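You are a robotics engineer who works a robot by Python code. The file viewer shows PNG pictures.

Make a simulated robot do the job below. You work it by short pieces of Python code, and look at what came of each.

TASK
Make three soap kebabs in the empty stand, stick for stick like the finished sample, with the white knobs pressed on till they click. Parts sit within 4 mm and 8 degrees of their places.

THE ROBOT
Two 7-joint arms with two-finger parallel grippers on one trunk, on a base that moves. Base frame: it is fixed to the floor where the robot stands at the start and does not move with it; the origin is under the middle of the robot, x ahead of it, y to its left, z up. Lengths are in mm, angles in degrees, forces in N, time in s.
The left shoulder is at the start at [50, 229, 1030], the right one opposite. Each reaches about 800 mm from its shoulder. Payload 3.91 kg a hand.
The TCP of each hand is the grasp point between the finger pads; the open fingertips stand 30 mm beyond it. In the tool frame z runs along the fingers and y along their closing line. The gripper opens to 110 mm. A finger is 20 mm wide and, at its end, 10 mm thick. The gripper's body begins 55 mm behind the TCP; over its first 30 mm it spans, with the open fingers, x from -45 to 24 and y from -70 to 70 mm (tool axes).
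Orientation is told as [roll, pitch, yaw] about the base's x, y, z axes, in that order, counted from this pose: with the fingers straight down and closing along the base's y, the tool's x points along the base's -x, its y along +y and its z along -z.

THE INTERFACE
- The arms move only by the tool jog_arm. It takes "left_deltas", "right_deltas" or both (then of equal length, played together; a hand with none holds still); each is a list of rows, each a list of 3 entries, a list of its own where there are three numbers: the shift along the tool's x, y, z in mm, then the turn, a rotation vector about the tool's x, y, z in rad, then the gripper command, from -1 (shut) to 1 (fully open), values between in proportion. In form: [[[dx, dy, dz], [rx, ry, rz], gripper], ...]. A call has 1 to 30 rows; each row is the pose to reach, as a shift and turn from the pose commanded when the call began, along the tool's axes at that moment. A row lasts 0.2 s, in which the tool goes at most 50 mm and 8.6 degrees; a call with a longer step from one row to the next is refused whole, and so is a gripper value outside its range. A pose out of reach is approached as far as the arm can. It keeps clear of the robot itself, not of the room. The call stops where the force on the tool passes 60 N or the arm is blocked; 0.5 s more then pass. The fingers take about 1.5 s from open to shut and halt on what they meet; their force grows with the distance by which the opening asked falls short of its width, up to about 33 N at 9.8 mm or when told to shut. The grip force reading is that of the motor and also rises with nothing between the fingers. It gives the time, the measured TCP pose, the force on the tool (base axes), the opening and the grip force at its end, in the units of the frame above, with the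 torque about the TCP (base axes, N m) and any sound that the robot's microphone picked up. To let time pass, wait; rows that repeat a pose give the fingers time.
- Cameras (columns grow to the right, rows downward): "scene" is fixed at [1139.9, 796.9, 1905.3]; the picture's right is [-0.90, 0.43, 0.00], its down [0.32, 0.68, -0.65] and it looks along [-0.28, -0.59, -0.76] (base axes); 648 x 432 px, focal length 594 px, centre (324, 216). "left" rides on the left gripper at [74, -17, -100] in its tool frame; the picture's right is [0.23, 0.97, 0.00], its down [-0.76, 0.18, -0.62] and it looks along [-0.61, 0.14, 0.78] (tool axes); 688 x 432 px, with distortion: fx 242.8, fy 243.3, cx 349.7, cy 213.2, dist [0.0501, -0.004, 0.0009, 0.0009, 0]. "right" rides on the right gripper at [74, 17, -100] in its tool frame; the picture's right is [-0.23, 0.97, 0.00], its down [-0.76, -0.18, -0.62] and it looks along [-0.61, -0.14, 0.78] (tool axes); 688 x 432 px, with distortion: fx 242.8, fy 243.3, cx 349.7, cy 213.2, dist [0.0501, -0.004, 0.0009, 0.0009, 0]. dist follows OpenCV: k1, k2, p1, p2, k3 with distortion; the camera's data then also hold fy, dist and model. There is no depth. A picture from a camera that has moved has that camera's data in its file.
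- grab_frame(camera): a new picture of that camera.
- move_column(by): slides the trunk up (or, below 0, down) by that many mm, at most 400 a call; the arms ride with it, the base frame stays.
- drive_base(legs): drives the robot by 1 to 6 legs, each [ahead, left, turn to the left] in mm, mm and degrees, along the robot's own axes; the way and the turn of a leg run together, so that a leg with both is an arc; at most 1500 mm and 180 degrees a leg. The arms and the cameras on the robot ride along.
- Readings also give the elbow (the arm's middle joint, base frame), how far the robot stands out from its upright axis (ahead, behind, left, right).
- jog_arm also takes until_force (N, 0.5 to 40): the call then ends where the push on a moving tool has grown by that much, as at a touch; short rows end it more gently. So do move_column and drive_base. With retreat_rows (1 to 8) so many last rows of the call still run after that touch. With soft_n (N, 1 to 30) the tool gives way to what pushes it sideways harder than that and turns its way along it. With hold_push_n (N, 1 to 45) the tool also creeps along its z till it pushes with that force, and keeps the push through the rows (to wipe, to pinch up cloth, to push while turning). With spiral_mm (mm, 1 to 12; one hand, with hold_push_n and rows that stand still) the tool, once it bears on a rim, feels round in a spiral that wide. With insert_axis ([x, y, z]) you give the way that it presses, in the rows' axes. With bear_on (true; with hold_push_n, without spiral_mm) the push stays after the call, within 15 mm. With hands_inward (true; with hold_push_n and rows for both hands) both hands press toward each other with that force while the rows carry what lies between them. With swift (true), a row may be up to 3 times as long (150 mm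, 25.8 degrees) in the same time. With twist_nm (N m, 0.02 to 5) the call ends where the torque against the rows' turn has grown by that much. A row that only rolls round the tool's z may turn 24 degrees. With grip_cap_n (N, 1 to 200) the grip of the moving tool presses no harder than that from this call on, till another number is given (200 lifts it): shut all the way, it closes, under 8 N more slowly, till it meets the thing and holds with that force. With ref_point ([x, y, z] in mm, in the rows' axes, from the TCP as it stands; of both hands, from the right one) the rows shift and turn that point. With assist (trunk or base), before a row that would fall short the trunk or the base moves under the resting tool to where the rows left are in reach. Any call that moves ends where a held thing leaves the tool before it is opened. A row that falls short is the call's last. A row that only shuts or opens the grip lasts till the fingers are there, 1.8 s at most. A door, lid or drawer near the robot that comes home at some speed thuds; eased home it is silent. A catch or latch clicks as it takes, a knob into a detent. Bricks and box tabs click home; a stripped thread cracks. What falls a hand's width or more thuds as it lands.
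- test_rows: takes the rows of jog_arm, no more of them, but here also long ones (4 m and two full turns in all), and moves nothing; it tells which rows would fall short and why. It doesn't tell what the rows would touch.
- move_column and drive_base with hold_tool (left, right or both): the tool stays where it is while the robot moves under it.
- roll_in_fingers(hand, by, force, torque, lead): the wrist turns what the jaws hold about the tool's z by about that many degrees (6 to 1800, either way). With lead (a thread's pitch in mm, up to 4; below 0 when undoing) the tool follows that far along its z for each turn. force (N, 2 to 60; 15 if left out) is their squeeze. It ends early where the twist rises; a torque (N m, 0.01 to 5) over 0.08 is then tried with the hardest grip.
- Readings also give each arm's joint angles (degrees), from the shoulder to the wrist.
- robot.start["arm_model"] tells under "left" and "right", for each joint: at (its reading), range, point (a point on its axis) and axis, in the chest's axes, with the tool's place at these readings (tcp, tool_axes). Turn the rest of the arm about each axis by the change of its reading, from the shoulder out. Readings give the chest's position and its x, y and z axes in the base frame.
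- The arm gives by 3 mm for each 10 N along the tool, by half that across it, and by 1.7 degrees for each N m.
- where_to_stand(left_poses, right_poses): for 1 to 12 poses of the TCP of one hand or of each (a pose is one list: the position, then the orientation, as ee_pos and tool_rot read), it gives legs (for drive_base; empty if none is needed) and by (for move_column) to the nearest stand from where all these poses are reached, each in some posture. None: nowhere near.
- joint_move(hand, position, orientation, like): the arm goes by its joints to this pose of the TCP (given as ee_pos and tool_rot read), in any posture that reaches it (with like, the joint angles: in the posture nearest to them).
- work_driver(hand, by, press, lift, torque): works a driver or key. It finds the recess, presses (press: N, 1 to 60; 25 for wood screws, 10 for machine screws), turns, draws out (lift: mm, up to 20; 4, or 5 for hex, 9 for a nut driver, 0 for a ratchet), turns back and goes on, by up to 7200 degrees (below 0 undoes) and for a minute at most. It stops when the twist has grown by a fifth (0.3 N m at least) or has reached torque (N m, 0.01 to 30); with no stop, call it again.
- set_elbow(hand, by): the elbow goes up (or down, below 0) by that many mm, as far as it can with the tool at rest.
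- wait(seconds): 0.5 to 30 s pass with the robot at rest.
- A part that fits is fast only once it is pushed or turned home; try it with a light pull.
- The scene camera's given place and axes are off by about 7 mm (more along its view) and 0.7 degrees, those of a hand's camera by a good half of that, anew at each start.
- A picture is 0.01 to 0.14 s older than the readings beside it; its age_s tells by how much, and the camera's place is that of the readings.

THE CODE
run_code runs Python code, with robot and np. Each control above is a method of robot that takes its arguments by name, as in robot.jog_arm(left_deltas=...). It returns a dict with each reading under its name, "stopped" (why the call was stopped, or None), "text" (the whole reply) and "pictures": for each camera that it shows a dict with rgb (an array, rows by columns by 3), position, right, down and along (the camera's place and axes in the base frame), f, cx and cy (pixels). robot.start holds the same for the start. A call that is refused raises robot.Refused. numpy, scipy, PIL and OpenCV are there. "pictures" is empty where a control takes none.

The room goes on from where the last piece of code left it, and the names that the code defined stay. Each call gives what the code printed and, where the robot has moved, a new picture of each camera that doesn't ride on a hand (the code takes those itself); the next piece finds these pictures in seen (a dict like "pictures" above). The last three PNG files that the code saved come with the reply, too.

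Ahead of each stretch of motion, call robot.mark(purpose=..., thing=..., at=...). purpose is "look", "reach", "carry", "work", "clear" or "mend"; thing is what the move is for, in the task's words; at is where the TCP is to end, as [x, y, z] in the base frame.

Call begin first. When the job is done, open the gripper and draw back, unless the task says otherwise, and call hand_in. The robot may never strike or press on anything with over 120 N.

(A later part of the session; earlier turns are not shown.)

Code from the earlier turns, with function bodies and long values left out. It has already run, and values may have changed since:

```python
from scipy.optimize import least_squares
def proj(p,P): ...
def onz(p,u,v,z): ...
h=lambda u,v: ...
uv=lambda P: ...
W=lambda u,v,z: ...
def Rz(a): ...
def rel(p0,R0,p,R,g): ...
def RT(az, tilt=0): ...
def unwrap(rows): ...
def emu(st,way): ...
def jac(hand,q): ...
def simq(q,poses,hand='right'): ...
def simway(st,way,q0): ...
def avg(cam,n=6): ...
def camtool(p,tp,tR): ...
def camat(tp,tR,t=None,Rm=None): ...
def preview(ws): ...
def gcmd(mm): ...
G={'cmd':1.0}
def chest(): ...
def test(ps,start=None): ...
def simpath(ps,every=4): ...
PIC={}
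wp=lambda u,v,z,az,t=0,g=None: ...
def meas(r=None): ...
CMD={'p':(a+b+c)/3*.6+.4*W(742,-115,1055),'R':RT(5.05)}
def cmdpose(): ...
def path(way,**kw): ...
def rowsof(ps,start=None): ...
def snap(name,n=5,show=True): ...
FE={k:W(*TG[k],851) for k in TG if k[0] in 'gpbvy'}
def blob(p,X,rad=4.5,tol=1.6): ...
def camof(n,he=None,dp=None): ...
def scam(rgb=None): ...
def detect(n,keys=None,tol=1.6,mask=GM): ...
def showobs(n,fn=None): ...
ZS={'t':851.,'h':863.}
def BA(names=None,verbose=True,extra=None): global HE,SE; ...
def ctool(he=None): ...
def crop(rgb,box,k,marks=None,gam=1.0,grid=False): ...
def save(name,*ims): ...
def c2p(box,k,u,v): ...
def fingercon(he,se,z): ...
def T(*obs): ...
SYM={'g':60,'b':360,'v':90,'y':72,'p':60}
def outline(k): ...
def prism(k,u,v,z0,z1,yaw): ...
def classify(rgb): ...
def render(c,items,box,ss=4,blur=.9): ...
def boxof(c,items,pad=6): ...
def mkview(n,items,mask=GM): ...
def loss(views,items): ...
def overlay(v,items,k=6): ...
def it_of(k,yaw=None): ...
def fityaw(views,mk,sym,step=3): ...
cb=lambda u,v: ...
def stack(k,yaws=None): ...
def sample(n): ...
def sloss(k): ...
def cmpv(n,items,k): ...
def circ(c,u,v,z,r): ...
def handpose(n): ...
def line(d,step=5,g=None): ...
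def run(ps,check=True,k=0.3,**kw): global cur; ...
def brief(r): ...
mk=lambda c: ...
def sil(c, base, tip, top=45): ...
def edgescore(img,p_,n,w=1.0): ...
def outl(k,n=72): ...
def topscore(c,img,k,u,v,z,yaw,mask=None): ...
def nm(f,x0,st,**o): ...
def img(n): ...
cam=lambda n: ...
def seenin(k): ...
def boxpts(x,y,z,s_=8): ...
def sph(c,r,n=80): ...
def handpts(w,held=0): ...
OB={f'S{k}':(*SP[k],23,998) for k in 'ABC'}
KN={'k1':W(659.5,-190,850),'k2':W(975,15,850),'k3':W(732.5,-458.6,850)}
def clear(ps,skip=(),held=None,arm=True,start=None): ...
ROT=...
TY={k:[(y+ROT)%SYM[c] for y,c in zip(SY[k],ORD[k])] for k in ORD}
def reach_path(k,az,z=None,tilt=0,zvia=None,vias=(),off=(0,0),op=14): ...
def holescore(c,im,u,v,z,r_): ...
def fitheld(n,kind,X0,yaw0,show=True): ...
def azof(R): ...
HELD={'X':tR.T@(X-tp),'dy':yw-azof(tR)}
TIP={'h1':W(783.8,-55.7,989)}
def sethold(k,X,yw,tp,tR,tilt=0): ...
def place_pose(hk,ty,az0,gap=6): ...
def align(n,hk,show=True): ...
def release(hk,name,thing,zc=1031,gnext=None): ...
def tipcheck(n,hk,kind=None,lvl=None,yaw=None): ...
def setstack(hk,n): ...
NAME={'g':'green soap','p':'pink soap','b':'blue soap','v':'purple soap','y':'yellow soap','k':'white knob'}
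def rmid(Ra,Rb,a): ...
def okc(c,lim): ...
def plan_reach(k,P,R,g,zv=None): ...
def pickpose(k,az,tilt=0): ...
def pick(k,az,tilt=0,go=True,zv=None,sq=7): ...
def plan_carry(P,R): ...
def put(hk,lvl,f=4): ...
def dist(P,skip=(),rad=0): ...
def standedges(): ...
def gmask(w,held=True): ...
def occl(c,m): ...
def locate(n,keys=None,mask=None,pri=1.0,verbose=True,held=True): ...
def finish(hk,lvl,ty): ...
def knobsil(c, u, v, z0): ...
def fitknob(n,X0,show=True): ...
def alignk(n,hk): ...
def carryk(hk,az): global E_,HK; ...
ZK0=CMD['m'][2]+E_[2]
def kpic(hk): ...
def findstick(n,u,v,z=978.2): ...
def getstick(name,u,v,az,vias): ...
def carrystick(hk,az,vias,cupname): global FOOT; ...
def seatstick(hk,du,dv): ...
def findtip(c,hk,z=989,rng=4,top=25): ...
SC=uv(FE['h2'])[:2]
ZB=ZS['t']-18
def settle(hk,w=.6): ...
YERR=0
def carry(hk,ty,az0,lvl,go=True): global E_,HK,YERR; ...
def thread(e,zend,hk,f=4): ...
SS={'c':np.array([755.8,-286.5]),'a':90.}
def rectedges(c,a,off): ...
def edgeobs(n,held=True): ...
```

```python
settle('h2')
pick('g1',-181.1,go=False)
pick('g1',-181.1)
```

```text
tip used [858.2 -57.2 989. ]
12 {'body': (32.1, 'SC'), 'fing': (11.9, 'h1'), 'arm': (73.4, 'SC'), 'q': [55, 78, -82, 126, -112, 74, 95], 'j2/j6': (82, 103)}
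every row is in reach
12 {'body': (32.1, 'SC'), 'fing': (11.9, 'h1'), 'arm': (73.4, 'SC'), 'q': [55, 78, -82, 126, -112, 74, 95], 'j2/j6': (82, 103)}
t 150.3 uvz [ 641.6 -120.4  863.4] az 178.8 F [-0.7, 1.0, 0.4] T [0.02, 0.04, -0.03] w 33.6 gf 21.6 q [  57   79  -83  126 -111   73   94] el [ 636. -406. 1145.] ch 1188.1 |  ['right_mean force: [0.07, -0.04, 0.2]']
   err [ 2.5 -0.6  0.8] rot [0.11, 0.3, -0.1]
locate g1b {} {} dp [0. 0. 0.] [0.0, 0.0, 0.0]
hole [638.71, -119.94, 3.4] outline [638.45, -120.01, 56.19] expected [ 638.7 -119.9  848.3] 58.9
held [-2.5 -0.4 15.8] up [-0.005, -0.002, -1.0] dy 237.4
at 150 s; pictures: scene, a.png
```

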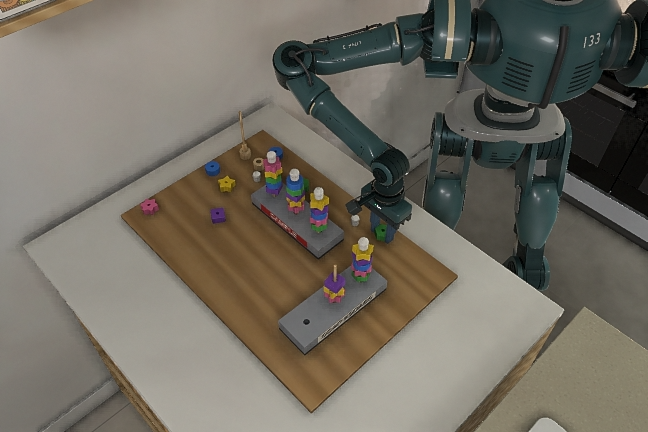

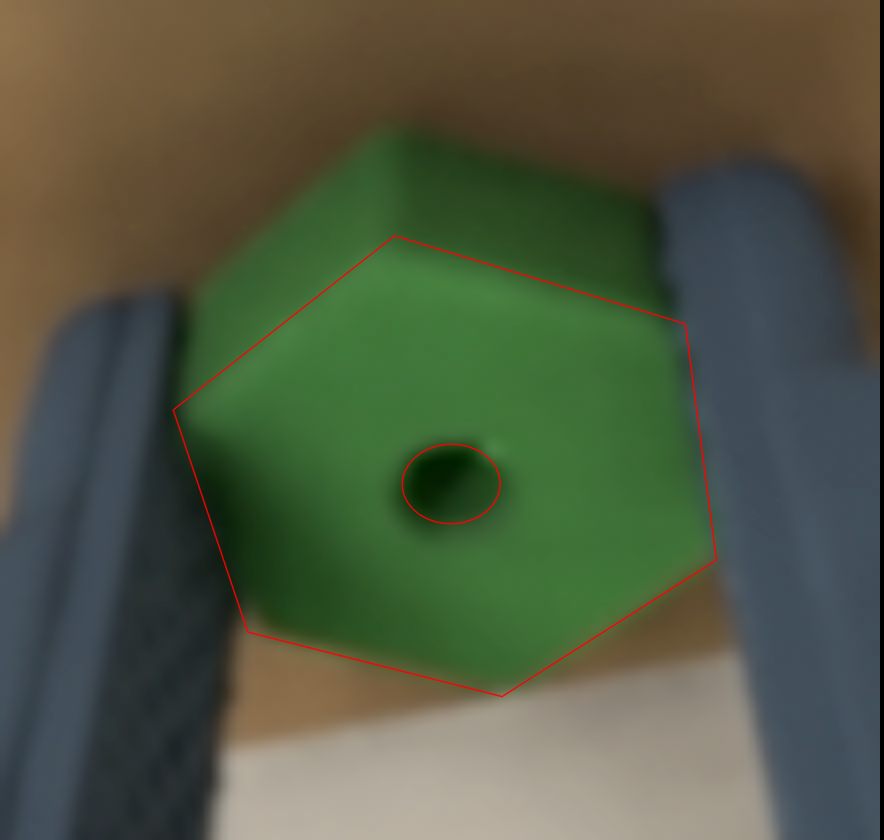

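```python
HELD['dy']=239.6
carry('h2',TY['B'][3],-181,3); YERR=0
finish('h2',3,TY['B'][3])
```

```text
12 az -180.3 {'body': (31.5, 'SC'), 'fing': (17.3, 'h1'), 'held': (13.2, 'h2'), 'arm': (79.7, 'SC'), 'q': [81, 58, -69, 75, -98, 101, 58], 'j2/j6': (82, 103)}
t 153.1 uvz [ 860.2  -56.5 1029.8] az 179.6 F [-0.7, -0.1, -0.5] T [-0.03, 0.01, 0.01] w 33.6 gf 21.8 q [ 81  58 -70  75 -98 101  58] el [ 688. -297. 1166.] ch 1187.9 |  []
   err [-0.2  0.5 -0.2] rot [-0.0, -0.1, -0.15]
locate g1c {'h3': [-0.0, -0.1]} {1: (25, 0.18), 3: (23, 0.15), 5: (30, 0.29), 6: (7, 0.45), 7: (6, 0.4)} dp [-0.4 -0.3  0.2] [-0.1, 0.01, -0.1]
hole [857.93, -57.01, 3.45] outline [858.07, -57.05, 56.59] expected [ 857.7  -57.  1014. ] 59.1
tilt of soap [-0.35, 0.19] yaw 56.6 tip - hole [0.15, -0.08, -6.96]
t 156.1 uvz [860.1 -57.9 974.8] az 179.6 F [0.1, -1.6, -0.2] T [-0.01, -0.01, 0.0] w 33.6 gf 21.0 q [ 75  58 -71  75 -99  94  58] el [ 685. -302. 1148.] ch 1187.9 |  []
   err [-0.  -0.4  0.1] rot [-0.0, -0.07, -0.1]
t 157.8 uvz [ 860.5  -58.4 1032.5] az 179.6 F [-0.3, 0.0, 0.6] T [0.01, -0.04, 0.0] w 48.9 gf 0.0 q [ 81  58 -69  75 -98 101  58] el [ 687. -298. 1165.] ch 1187.9 |  []
   err [-0.1 -0.1  1. ] rot [-0.0, -0.07, -0.1]
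locate g1e {'h3': [-0.1, -0.3]} {1: (25, 0.16), 3: (31, 0.13), 5: (30, 0.32), 6: (3, 0.77), 7: (6, 0.24)} dp [ 0.2 -0.2  0.3] [-0.09, -0.02, -0.13]
tip [858.7 -56.5 989. ] was [858.2 -57.2 989. ]
placed [859.4, -57.8, 62.1] wanted [858.4 -57.8] 59.3
at 158 s; pictures: scene, a.png
```

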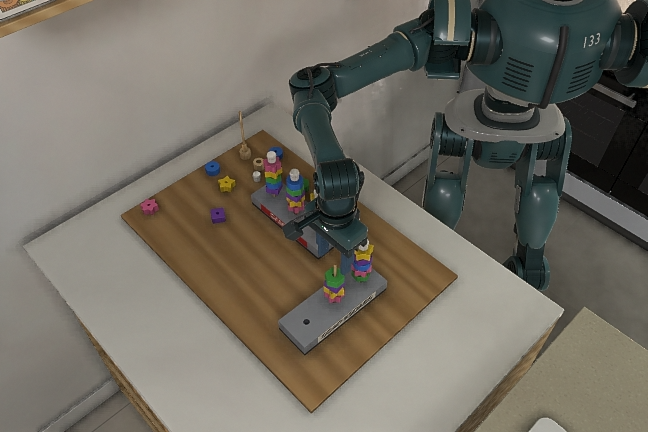

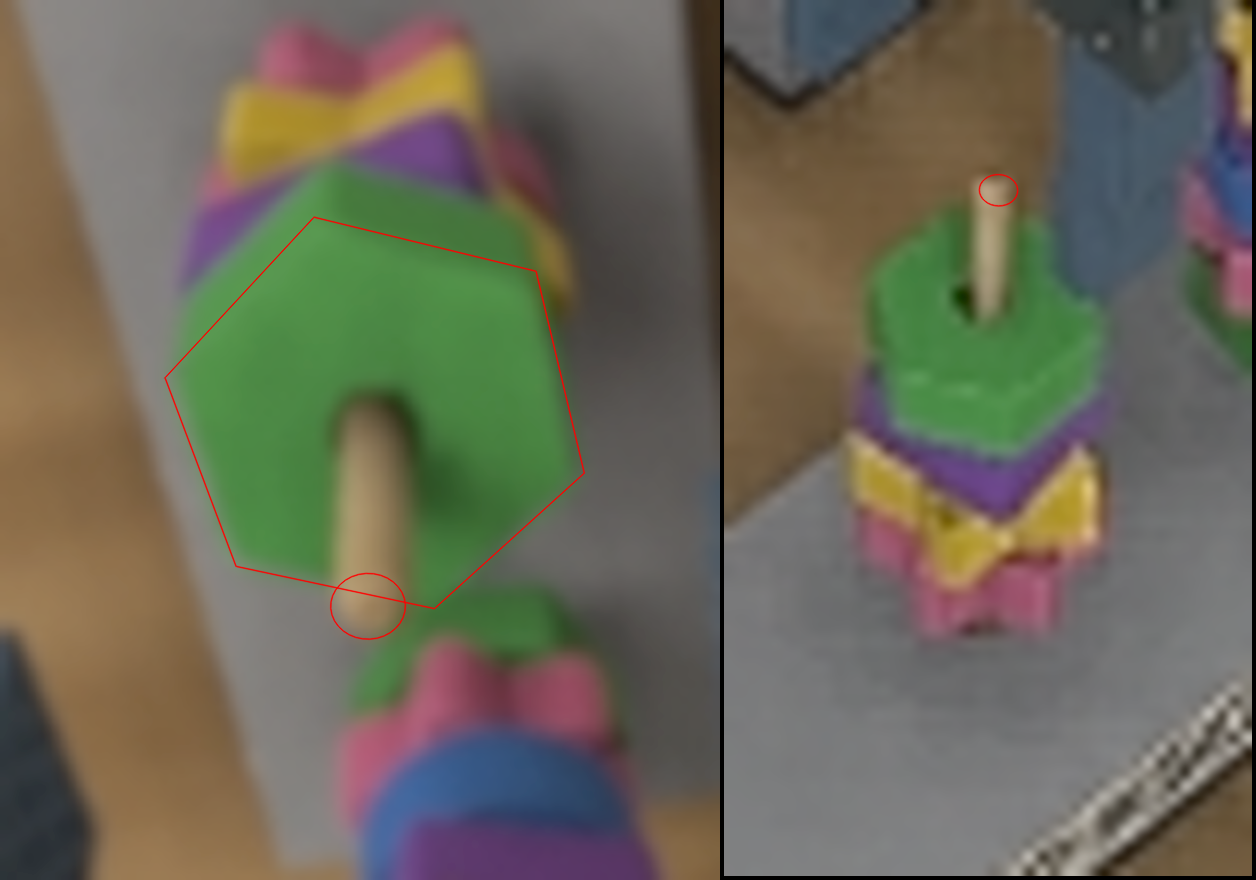

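```python
settle('h2',.4)
pick('b3',-180)
```

```text
tip used [858.5 -57.3 989. ]
16 {'body': (36.1, 'SA'), 'fing': (7.5, 'y3'), 'arm': (59.2, 's1'), 'q': [72, 107, -111, 65, -66, 59, -7], 'j2/j6': (114, 101)}
t 162.3 uvz [ 794.  -555.2  862.9] az 179.9 F [0.5, -0.1, -0.5] T [0.0, -0.01, 0.0] w 34.9 gf 20.2 q [  72  106 -111   64  -65   58   -8] el [ 540. -500. 1207.] ch 1188.2 |  ['right_mean force: [-0.11, -0.14, -0.38]']
   err [ 0.5 -0.9 -0.1] rot [-0.1, 0.0, -0.1]
locate b3b {} {} dp [0. 0. 0.] [0.0, 0.0, 0.0]
hole [794.5, -555.43, 3.4] outline [794.37, -555.61, 3.48] expected [ 793.6 -555.   848.3] 0
held [ 0.4 -0.4 14.9] up [0.0, 0.002, -1.0] dy 183.6
at 162 s; pictures: scene, a.png
```

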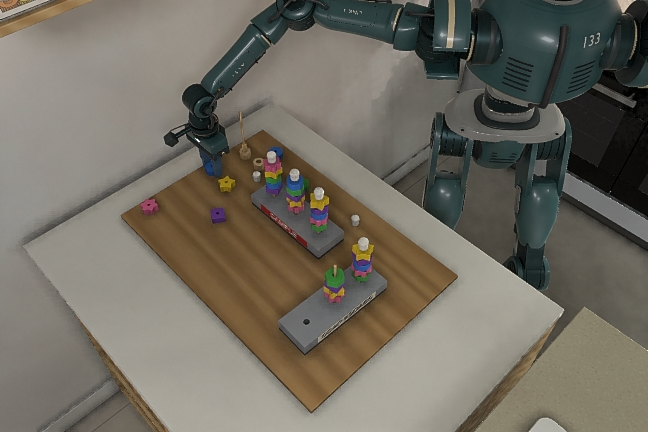

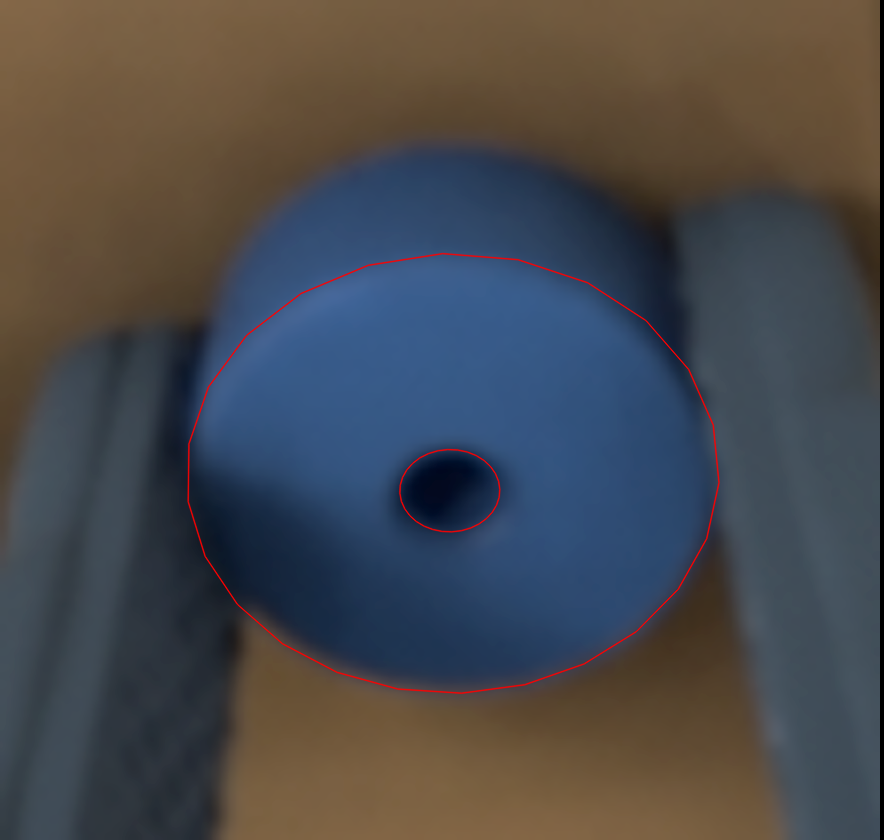

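```python
carry('h2',0,-125,4)
finish('h2',4,0)
```

```text
16 az -125.0 {'body': (42.7, 's1'), 'fing': (12.5, 'h2'), 'held': (5.9, 'h2'), 'arm': (60.8, 'wall'), 'q': [77, 57, -64, 76, -101, 103, 3], 'j2/j6': (114, 103)}
t 165.9 uvz [ 858.2  -57.3 1029.1] az -125.0 F [0.0, -0.9, 0.6] T [0.0, 0.0, 0.01] w 34.9 gf 20.0 q [ 80  58 -69  75 -98 101   3] el [ 685. -296. 1162.] ch 1187.9 |  []
   err [-0.   0.5  0.3] rot [0.06, 0.08, 0.0]
locate b3c {'h3': [-0.1, 0.2]} {0: (4, -0.03), 1: (20, 0.08), 2: (7, -0.2), 7: (8, 0.13)} dp [-0.1 -0.1 -0. ] [0.0, -0.01, 0.0]
hole [858.63, -56.8, 3.56] outline [858.7, -56.87, 58.59] expected [ 858.3  -56.9 1014.3] 58.6
tilt of soap [0.16, -0.11] yaw 58.6 tip - hole [-0.12, -0.49, -7.32]
t 168.1 uvz [858.9 -58.9 992.9] az -125.0 F [-0.4, 0.5, -1.0] T [0.01, -0.01, 0.0] w 34.9 gf 20.4 q [ 76  58 -70  76 -99  96   3] el [ 683. -299. 1152.] ch 1187.9 |  []
   err [ 0.5 -0.4  0.8] rot [0.04, 0.06, 0.0]
t 169.6 uvz [ 858.6  -58.4 1031.9] az -125.0 F [0.0, 0.5, 0.2] T [0.0, 0.02, 0.0] w 49.8 gf 0.1 q [ 80  58 -68  75 -98 101   3] el [ 683. -297. 1163.] ch 1187.9 |  []
   err [ 0.2 -0.3  1.3] rot [0.04, 0.06, -0.0]
locate b3e {'h3': [-0.1, 0.1]} {0: (4, 0.08), 1: (20, 0.17), 2: (7, -0.17), 5: (1, 0.06), 6: (9, 0.43), 7: (8, 0.25)} dp [ 0.1  0.  -0.2] [0.01, -0.01, 0.03]
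tip [858.  -57.7 989. ] was [858.5 -57.3 989. ]
placed [858.9, -57.5, -2.4] wanted [858.4 -57.8] 0
at 170 s; pictures: scene, a.png
```

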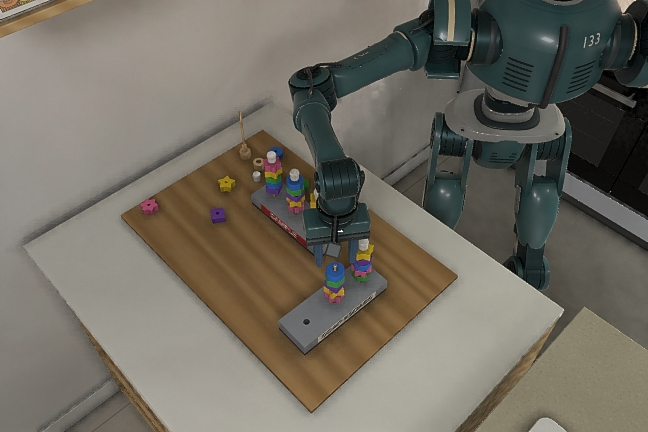

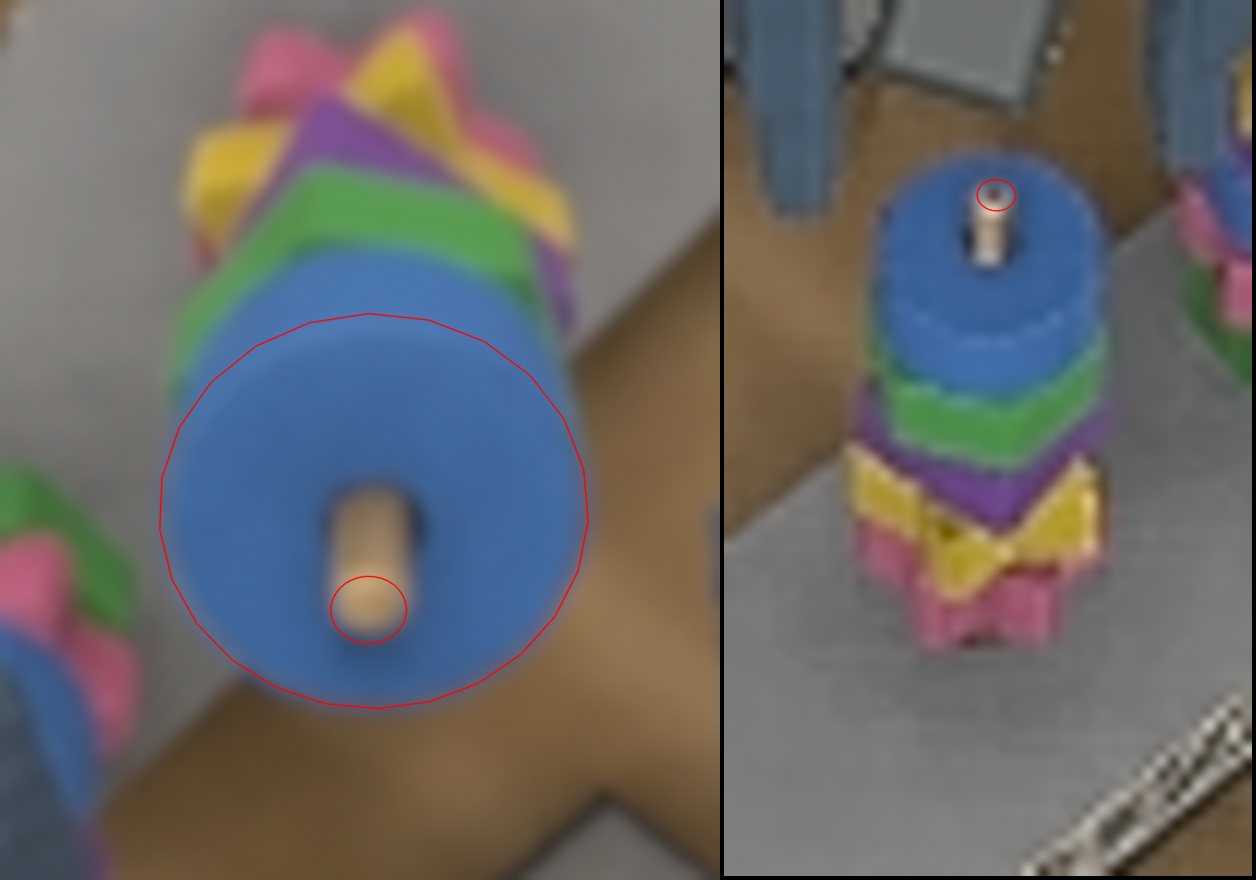

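```python
TIP['h2']=W(858.4,-57.4,989)
for k,ns in{'k1':['look1','v3d','v3e','h1a','h1b','h1c'],'k3':['look1','look2','s3a','s3b','s3c','s2b']}.items():
    u,v,_=uv(KN[k]); cs_=[camof(n) for n in ns]
    o=nm(lambda x_:-sum(edgescore(img(n),*knobsil(c,*x_),.8).sum() for c,n in zip(cs_,ns)),[u,v,ZB],[.4,.4,.6]); print(k,o.x,ZB)
    print([nm(lambda x_:-edgescore(img(n),*knobsil(c,*x_,ZB),.8).sum(),o.x[:2],[.3,.3]).x for c,n in zip(cs_,ns)])
    KN[k]=W(*o.x[:2],850); OB[k]=(*o.x[:2],10.5,851)
for az in(-95,-105,-115): pick('k1',az,go=False)
```

```text
k1 [ 659.  -189.1  832.3] 830.3493726326303
[array([ 658.9, -189.1]), array([ 658.5, -190.3]), array([ 657.9, -189.8]), array([ 657.2, -191.1]), array([ 656.8, -191.5]), array([ 659.6, -189.7])]
k3 [ 732.1 -456.1  832.4] 830.3493726326303
[array([ 732.8, -459. ]), array([ 734. , -459.3]), array([ 732.4, -457.4]), array([ 732.2, -456.7]), array([ 732.3, -456.9]), array([ 732. , -456.5])]
12 {'body': (20.6, 'SC'), 'fing': (13.3, 'h1'), 'arm': (44.4, 'SC'), 'q': [56, 91, -86, 127, -109, 66, -3], 'j2/j6': (97, 103)}
every row is in reach
12 {'body': (21.4, 'SC'), 'fing': (13.0, 'h1'), 'arm': (44.4, 'SC'), 'q': [56, 91, -86, 127, -109, 66, 7], 'j2/j6': (97, 103)}
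every row is in reach
12 {'body': (19.6, 'SC'), 'fing': (12.9, 'h1'), 'arm': (44.4, 'SC'), 'q': [56, 91, -86, 127, -109, 66, 17], 'j2/j6': (97, 103)}
every row is in reach
at 170 s; pictures: scene
```

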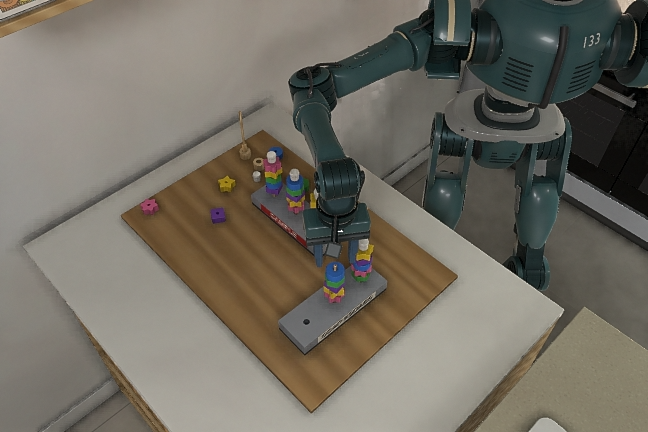

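```python
_ks=knobsil
def knobsil(c,u,v,z0): return _ks(c,u,v,z0+2)
pick('k1',-105,sq=17.5)
tp,tR=handpose('k1b'); X=fitknob('k1b',np.r_[KN['k1'][:2],ZB+21]); sethold('k1',X,0,tp,tR,0)
```

```text
12 {'body': (21.4, 'SC'), 'fing': (13.0, 'h1'), 'arm': (44.4, 'SC'), 'q': [56, 91, -86, 127, -109, 66, 7], 'j2/j6': (97, 103)}
t 173.1 uvz [ 657.5 -191.9  864.3] az -105.0 F [-0.4, 0.2, 0.1] T [0.01, 0.0, 0.01] w 18.9 gf 33.2 q [  52   92  -82  127 -109   65    7] el [ 602. -456. 1188.] ch 1187.9 |  ['right_mean force: [0.07, 0.02, -0.49]']
   err [-1.  -2.8  0.4] rot [-0.03, -0.1, 0.0]
locate k1b {} {6: (8, -0.08)} dp [-0.   0.5 -0.2] [-0.01, 0.01, 0.02]
knob [658.69, -188.83] expected [ 659.  -189.1  851.3]
held [ 2.7 -0.  12.2] up [-0.0, 0.002, -1.0] dy 105.0
at 173 s; pictures: scene, a.png
```

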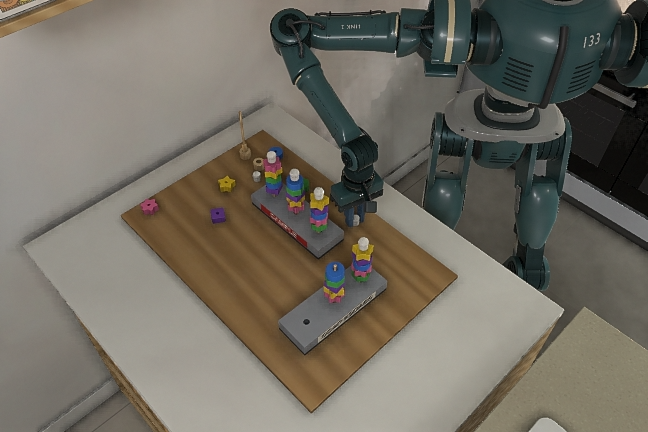

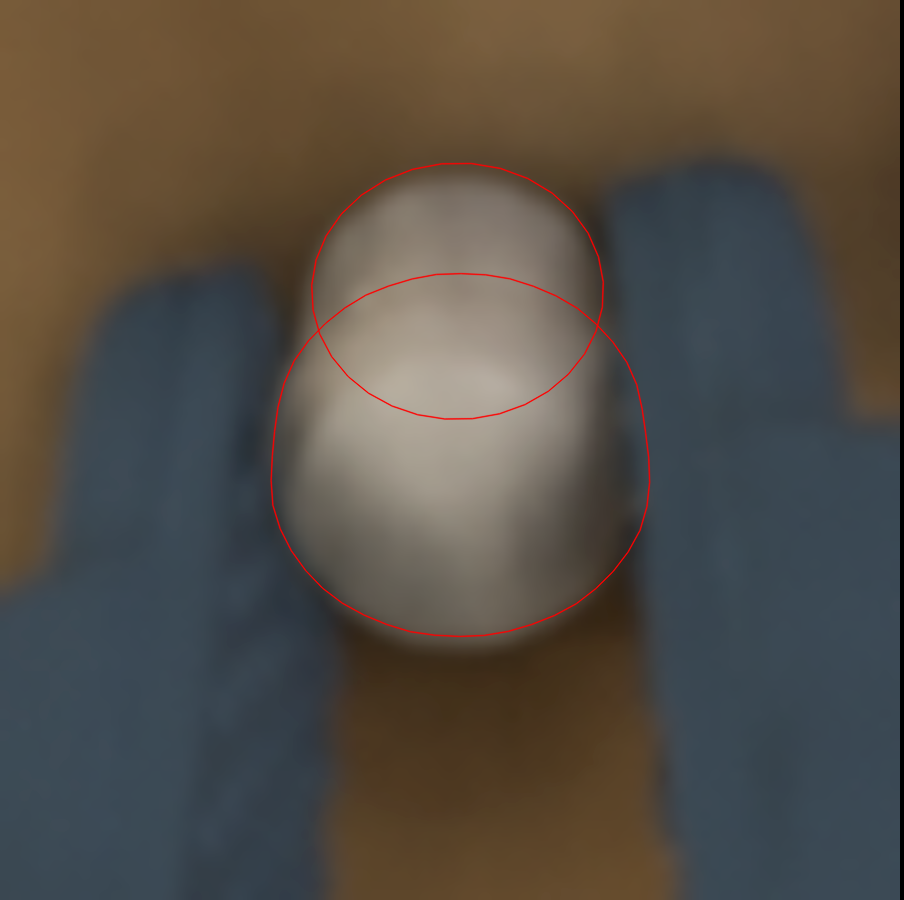

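```python
KOFF=np.array([-.6,0,0])
def alignk(n,hk):
    snap(n,show=False); tp,tR=locate(n); X=fitknob(n,tp+tR@HELD['X']); X2=tp+tR@(HELD['X']+KOFF); bot=X2-21*(tR@HELD['up']); e=uv(TIP[hk]-bot)
    print('fit shift in hand',tR.T@(X-tp)-HELD['X'],'tilt',np.degrees(uv(tR@HELD['up'])[:2]).round(2).tolist(),'tip - hole',e.round(2).tolist()); return e
carryk('h2',-110)
Sn=avg('scene',6); cs=scam(Sn['rgb']); ms=proj(cs,TIP['h2'])[0].astype(int)
save('b',crop(cs['rgb'],(ms[0]-30,ms[1]-35,ms[0]+30,ms[1]+30),13,None,.8))
```

```text
11 {'body': (18.5, 'SC'), 'fing': (12.4, 'h1'), 'held': (7.0, 'h2'), 'arm': (52.8, 'SC'), 'q': [77, 58, -63, 76, -101, 103, -12], 'j2/j6': (96, 105)}
t 175.8 uvz [ 858.1  -60.2 1027.9] az -109.6 F [-0.7, 0.0, -0.8] T [0.02, -0.04, -0.03] w 18.9 gf 33.1 q [  77   58  -66   76 -100  101  -12] el [ 688. -298. 1161.] ch 1192.9 |  []
   err [0.2 0.  0.1] rot [0.19, -0.07, 0.4]
locate k1c {'h3': [-0.1, 0.1]} {0: (5, -0.06), 1: (19, 0.12), 2: (12, -0.04), 5: (2, 0.06)} dp [-0.4  0.   0. ] [-0.01, 0.03, -0.01]
knob [861.77, -53.23] expected [ 858.1  -57.3 1016.1]
fit shift in hand [5.1 2.1 0. ] tilt [0.05, -0.23] tip - hole [0.5, 0.42, -6.15]
at 176 s; pictures: scene, a.png, b.png
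```

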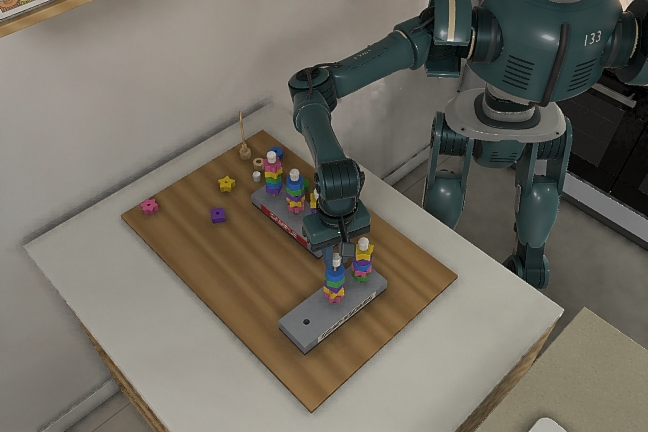

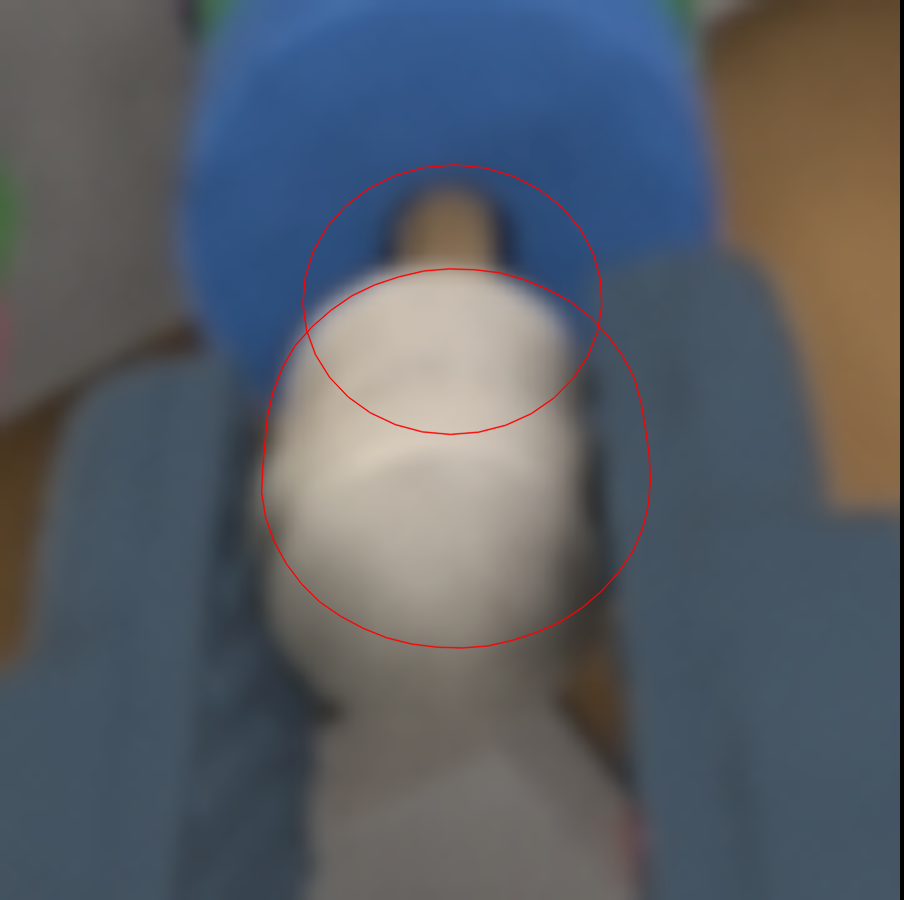

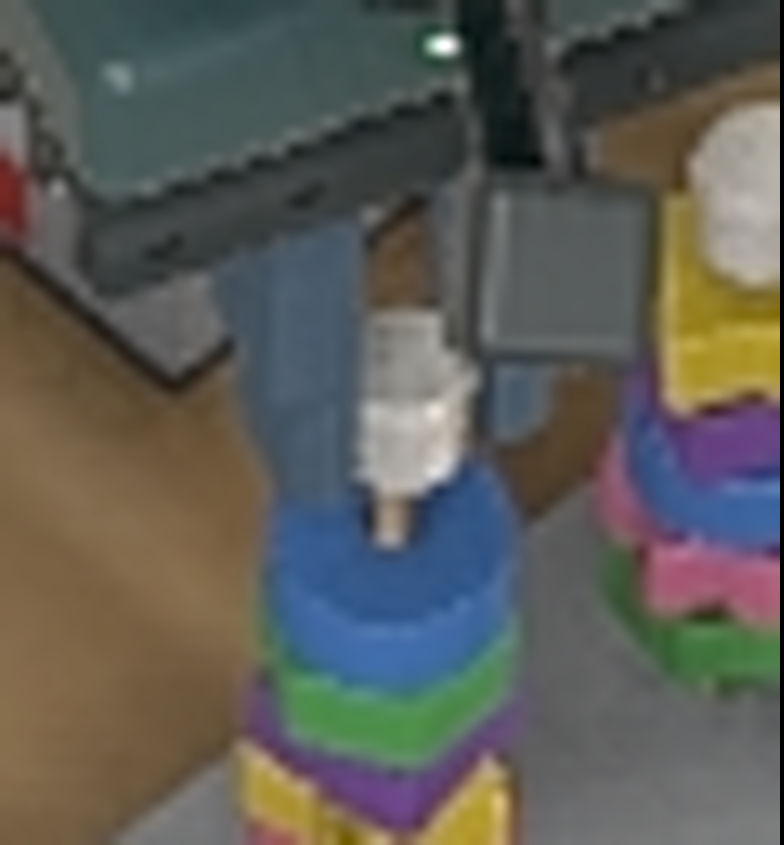

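```python
def pressk(hk):
    global ZK0
    robot.mark(purpose='work',thing='white knob',at=list(map(float,CMD['p']+[0,0,E_[2]-11])))
    ZK0=CMD['m'][2]+E_[2]; p0,R0_=cmdpose(); c_=W(E_[0],E_[1],0)
    ps=[(p0+c_+[0,0,-z],R0_,G['cmd']) for z in np.arange(2,-E_[2]+17,2)]
    r=run(ps,until_force=9,k=0); print('depth',ZK0-CMD['m'][2]); return r
r=pressk('h2'); a=kpic('h2'); snap('k1d',show=False); save('a',a,crop(PIC['k1d']['rgb'],(300,135,400,235),8))
```

```text
t 178.8 uvz [ 858.8  -58.8 1011.8] az -109.6 F [-0.3, 0.0, 1.9] T [-0.05, 0.02, 0.0] w 18.9 gf 33.4 q [  76   58  -66   76 -100   99  -12] el [ 683. -299. 1154.] ch 1192.9 | stopped in row 11 (right hand): the force on the tool changed by as much as was asked; the ['heard: snap']
   on line [ 858.   -59.5 1011.3] meas [ 858.5  -58.7 1011.3]
depth 10.833310057416043
at 179 s; pictures: scene, a.png
```

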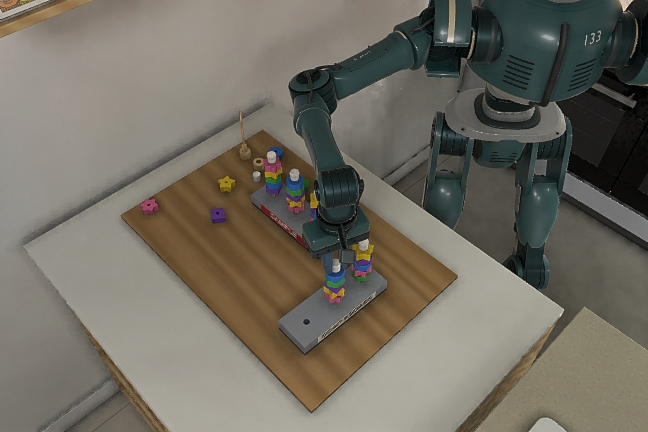

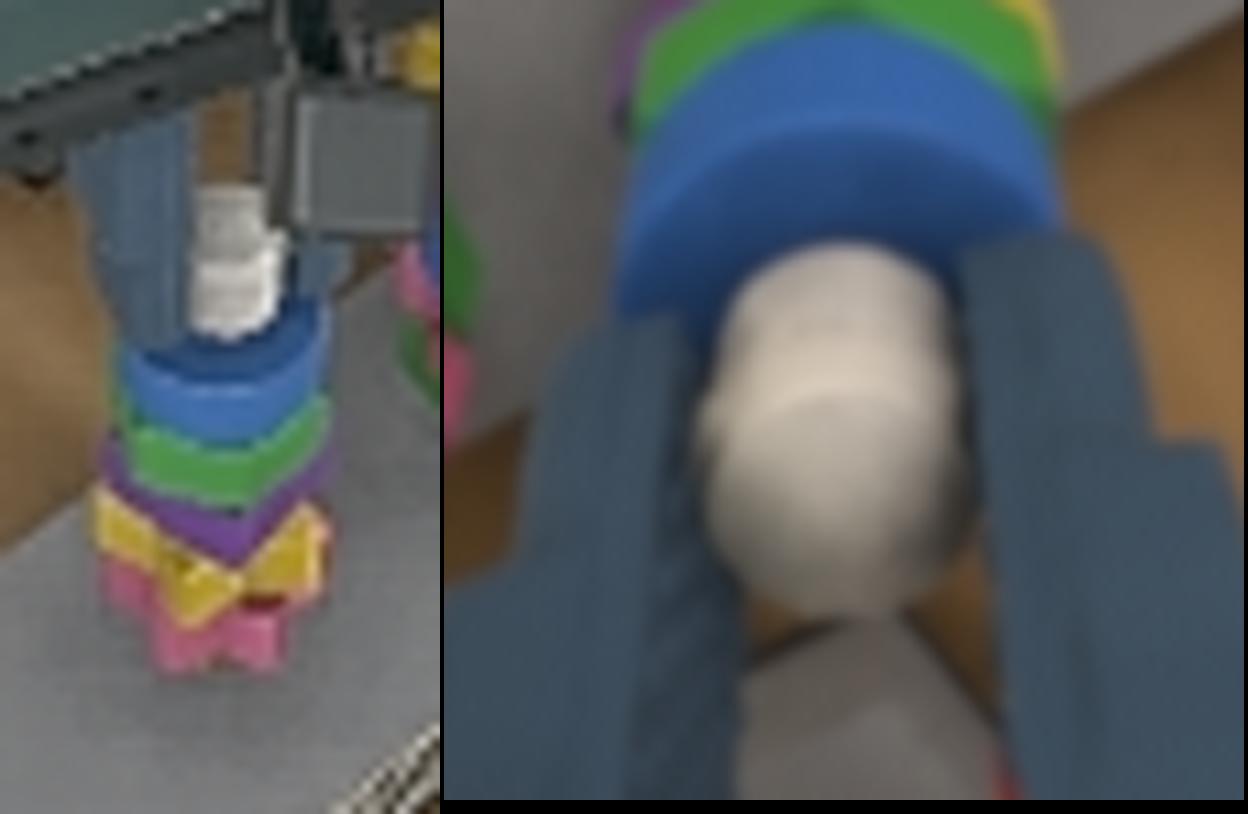

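```python
def pulltest(hk,k):
    snap(k+'d',show=False); a=kpic(hk)
    r=run(line([0,0,4],2)+line([0,0,4],4)*2,until_force=6,k=0); print('depth',ZK0-CMD['m'][2],r.get('right_mean force'))
    b=kpic(hk); snap(k+'f',show=False); save('a',a,b); save('b',crop(PIC[k+'d']['rgb'],(300,115,400,235),6),crop(PIC[k+'f']['rgb'],(300,115,400,235),6)); return r
r=pulltest('h2','k1')
```

```text
t 179.8 uvz [ 858.6  -58.9 1014.1] az -109.6 F [-0.4, -0.3, -0.5] T [-0.01, 0.03, 0.01] w 18.9 gf 32.6 q [  76   58  -66   76 -100  100  -12] el [ 680. -302. 1154.] ch 1192.9 |  ['right_mean force: [0.41, 0.42, -0.88]']
   err [ 0.4  0.3 -1. ] rot [0.04, -0.01, 0.28]
depth 7.823379788479656 [0.41, 0.42, -0.88]
at 180 s; pictures: scene, a.png, b.png
```

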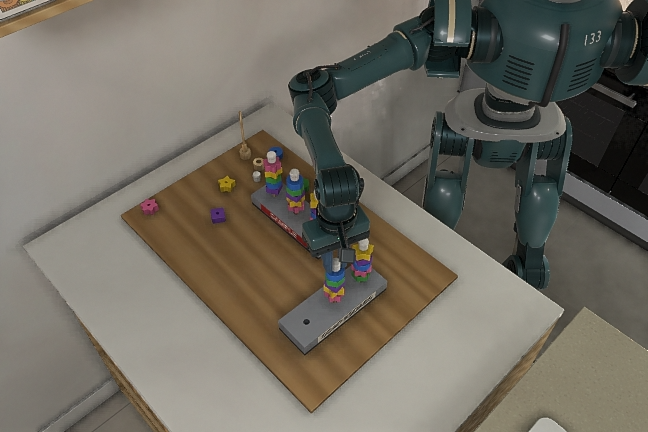

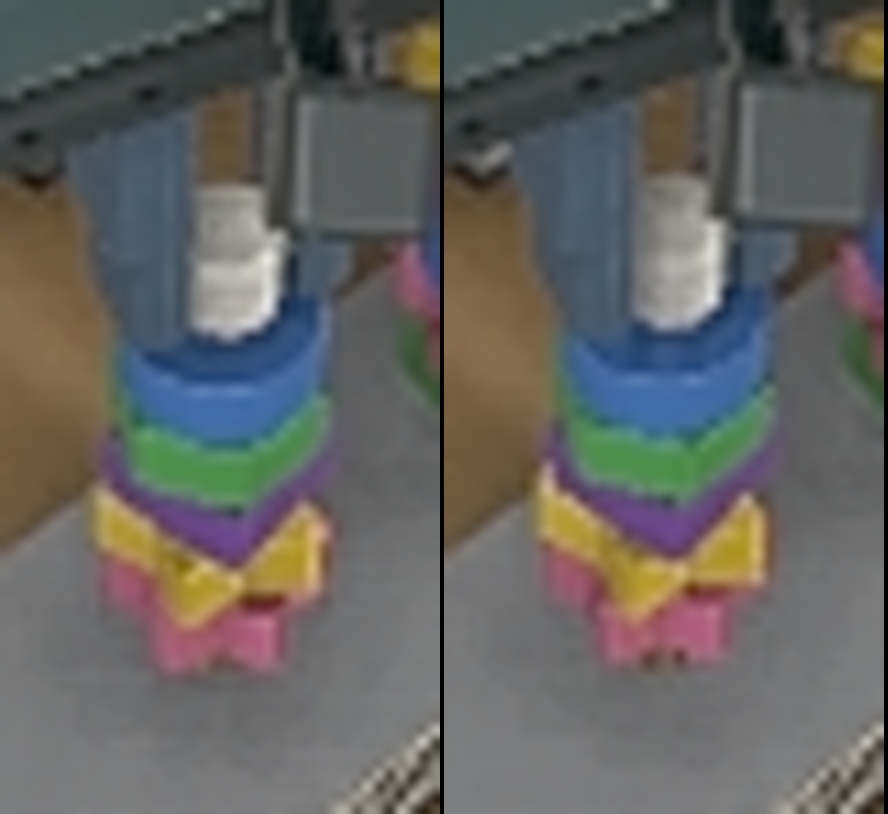

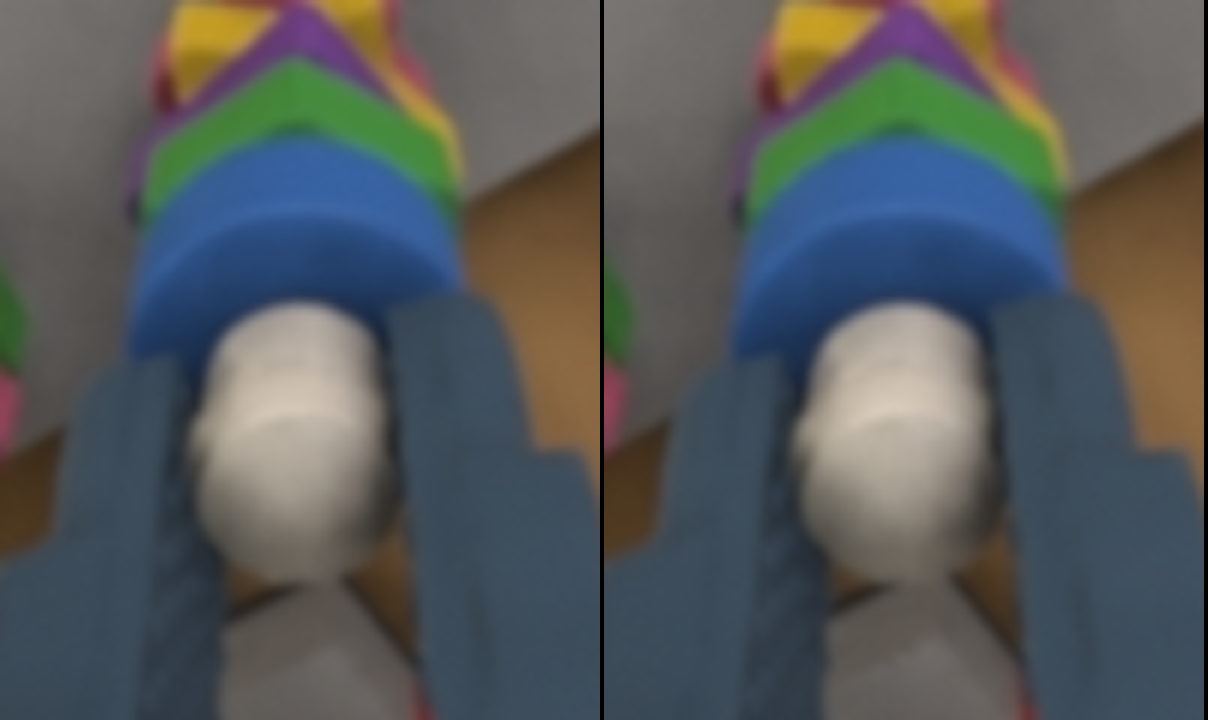

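```python
r=run(line([0,0,-6],3),until_force=5,k=0); print('depth',ZK0-CMD['m'][2])
release('h2','k1g','white knob',zc=1043); HELD.pop('pts')
h0=uv(FE['h2']); OB['h2']=(h0[0],h0[1],10.5,1001); OB['h1']=(*OB['h1'][:3],1001)
print('s1',findstick('s3a',700,-541))
c=camof('s2b'); print('cup1',uv(onz(c,*h(763,345),849.5)))
ps=path([wp(815,-260,1046,-115),wp(735,-480,1040,-120),wp(699.7,-541.2,1018,-120,0,gcmd(28)),wp(699.7,-541.2,963,-120,0,gcmd(20))]); print(clear(ps,('s1',)),test(ps))
```

```text
t 181.1 uvz [ 858.6  -59.8 1011.6] az -109.6 F [0.5, 0.9, 0.1] T [0.02, -0.01, 0.02] w 18.9 gf 33.3 q [  76   58  -66   76 -100   99  -12] el [ 687. -301. 1158.] ch 1192.8 | stopped in row 2 (right hand): the force on the tool changed by as much as was asked; the  []
   on line [ 858.   -59.5 1011.4] meas [ 857.8  -59.4 1011.4]
depth 10.783815672304513
t 182.5 uvz [ 858.5  -59.6 1042.3] az -110.3 F [1.0, 0.2, -0.8] T [0.02, -0.02, 0.0] w 31.3 gf 0.1 q [  79   58  -65   76 -100  103  -12] el [ 686. -296. 1166.] ch 1192.9 |  []
   err [ 0.1 -0.2 -0.6] rot [0.13, -0.05, -0.42]
s1 [ 700.2 -538.4]
cup1 [ 703.6 -536.6  849.5]
{'body': (39.0, 's1'), 'fing': (12.5, 'h2'), 'arm': (74.8, 'wall'), 'q': [77, 132, -96, 95, -82, 74, -56], 'j2/j6': (134, 103)} every row is in reach
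at 183 s; pictures: scene
```

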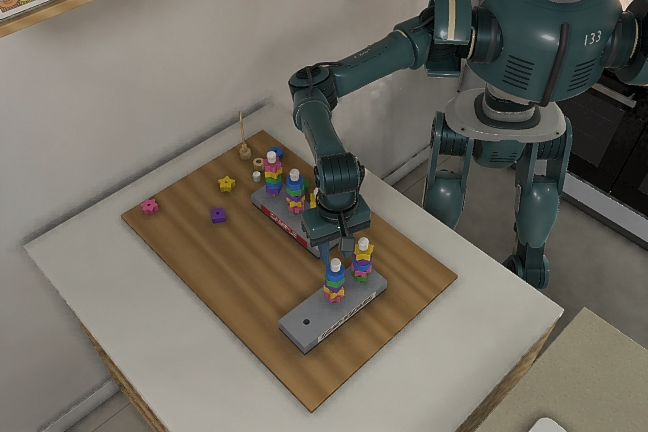

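```python
mk=lambda c:[circ(c,700.1,-541.3,z,r_) for z,r_ in((849.5,14),(875,6),(978.5,3))]
c=camof('s2b'); Sn=avg('scene',6); cs=scam(Sn['rgb'])
save('a',crop(c['rgb'],(355,145,425,285),7,mk(c),.8),crop(cs['rgb'],(225,100,265,168),14,mk(cs),.8))
```

```text
at 183 s; pictures: a.png
```

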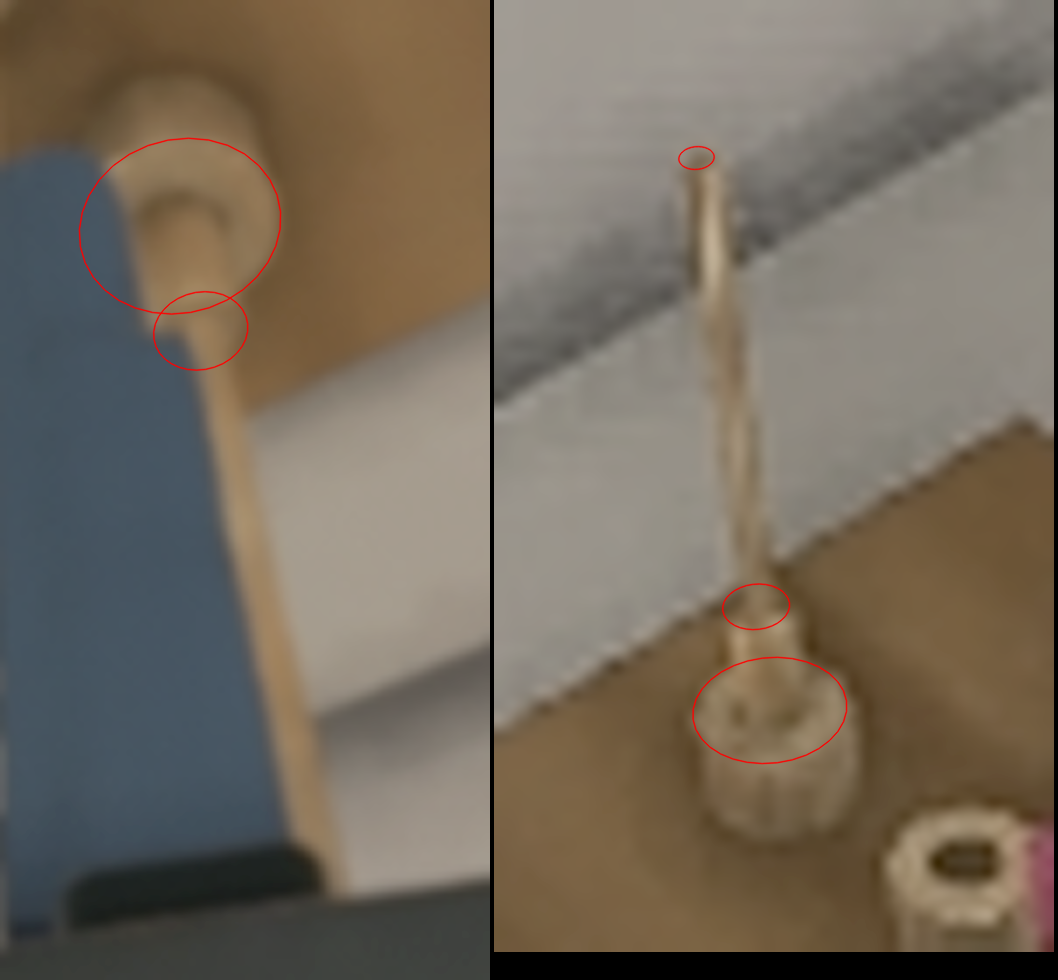

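```python
tp,tR=getstick('s1',699.7,-541.0,-120,[wp(815,-260,1046,-115),wp(735,-480,1040,-120)])
c=camof('s1b')
o=nm(lambda x_:-holescore(c,img('s1b'),x_[0],x_[1],849.5,14),[700.1,-541.3],[.4,.4]); print('cup',o.x)
save('a',crop(c['rgb'],(315,95,385,185),10,[circ(c,*o.x,849.5,14),circ(c,*o.x,875,6)],.8))
FOOT=tR.T@(W(*o.x,829.5)-tp); print(FOOT)
```

```text
16 {'body': (39.0, 's1'), 'fing': (12.5, 'h2'), 'arm': (75.0, 'wall'), 'q': [77, 132, -96, 95, -82, 74, -56], 'j2/j6': (134, 103)}
t 186.8 uvz [ 701.3 -542.4  961.8] az -119.9 F [0.0, -0.2, -0.8] T [-0.01, 0.0, 0.04] w 5.0 gf 33.2 q [ 79 132 -97  94 -84  75 -56] el [ 412. -544. 1231.] ch 1195.1 |  []
   err [ 1.1 -1.  -1.3] rot [-0.04, 0.14, 0.1]
locate s1b {'b2': [-0.3, 0.1]} {} dp [-1.   0.5  0.5] [0.02, 0.07, 0.01]
cup [ 700.1 -540.5]
[  1.3   0.2 132.7]
at 187 s; pictures: scene, s1b.png, a.png
```

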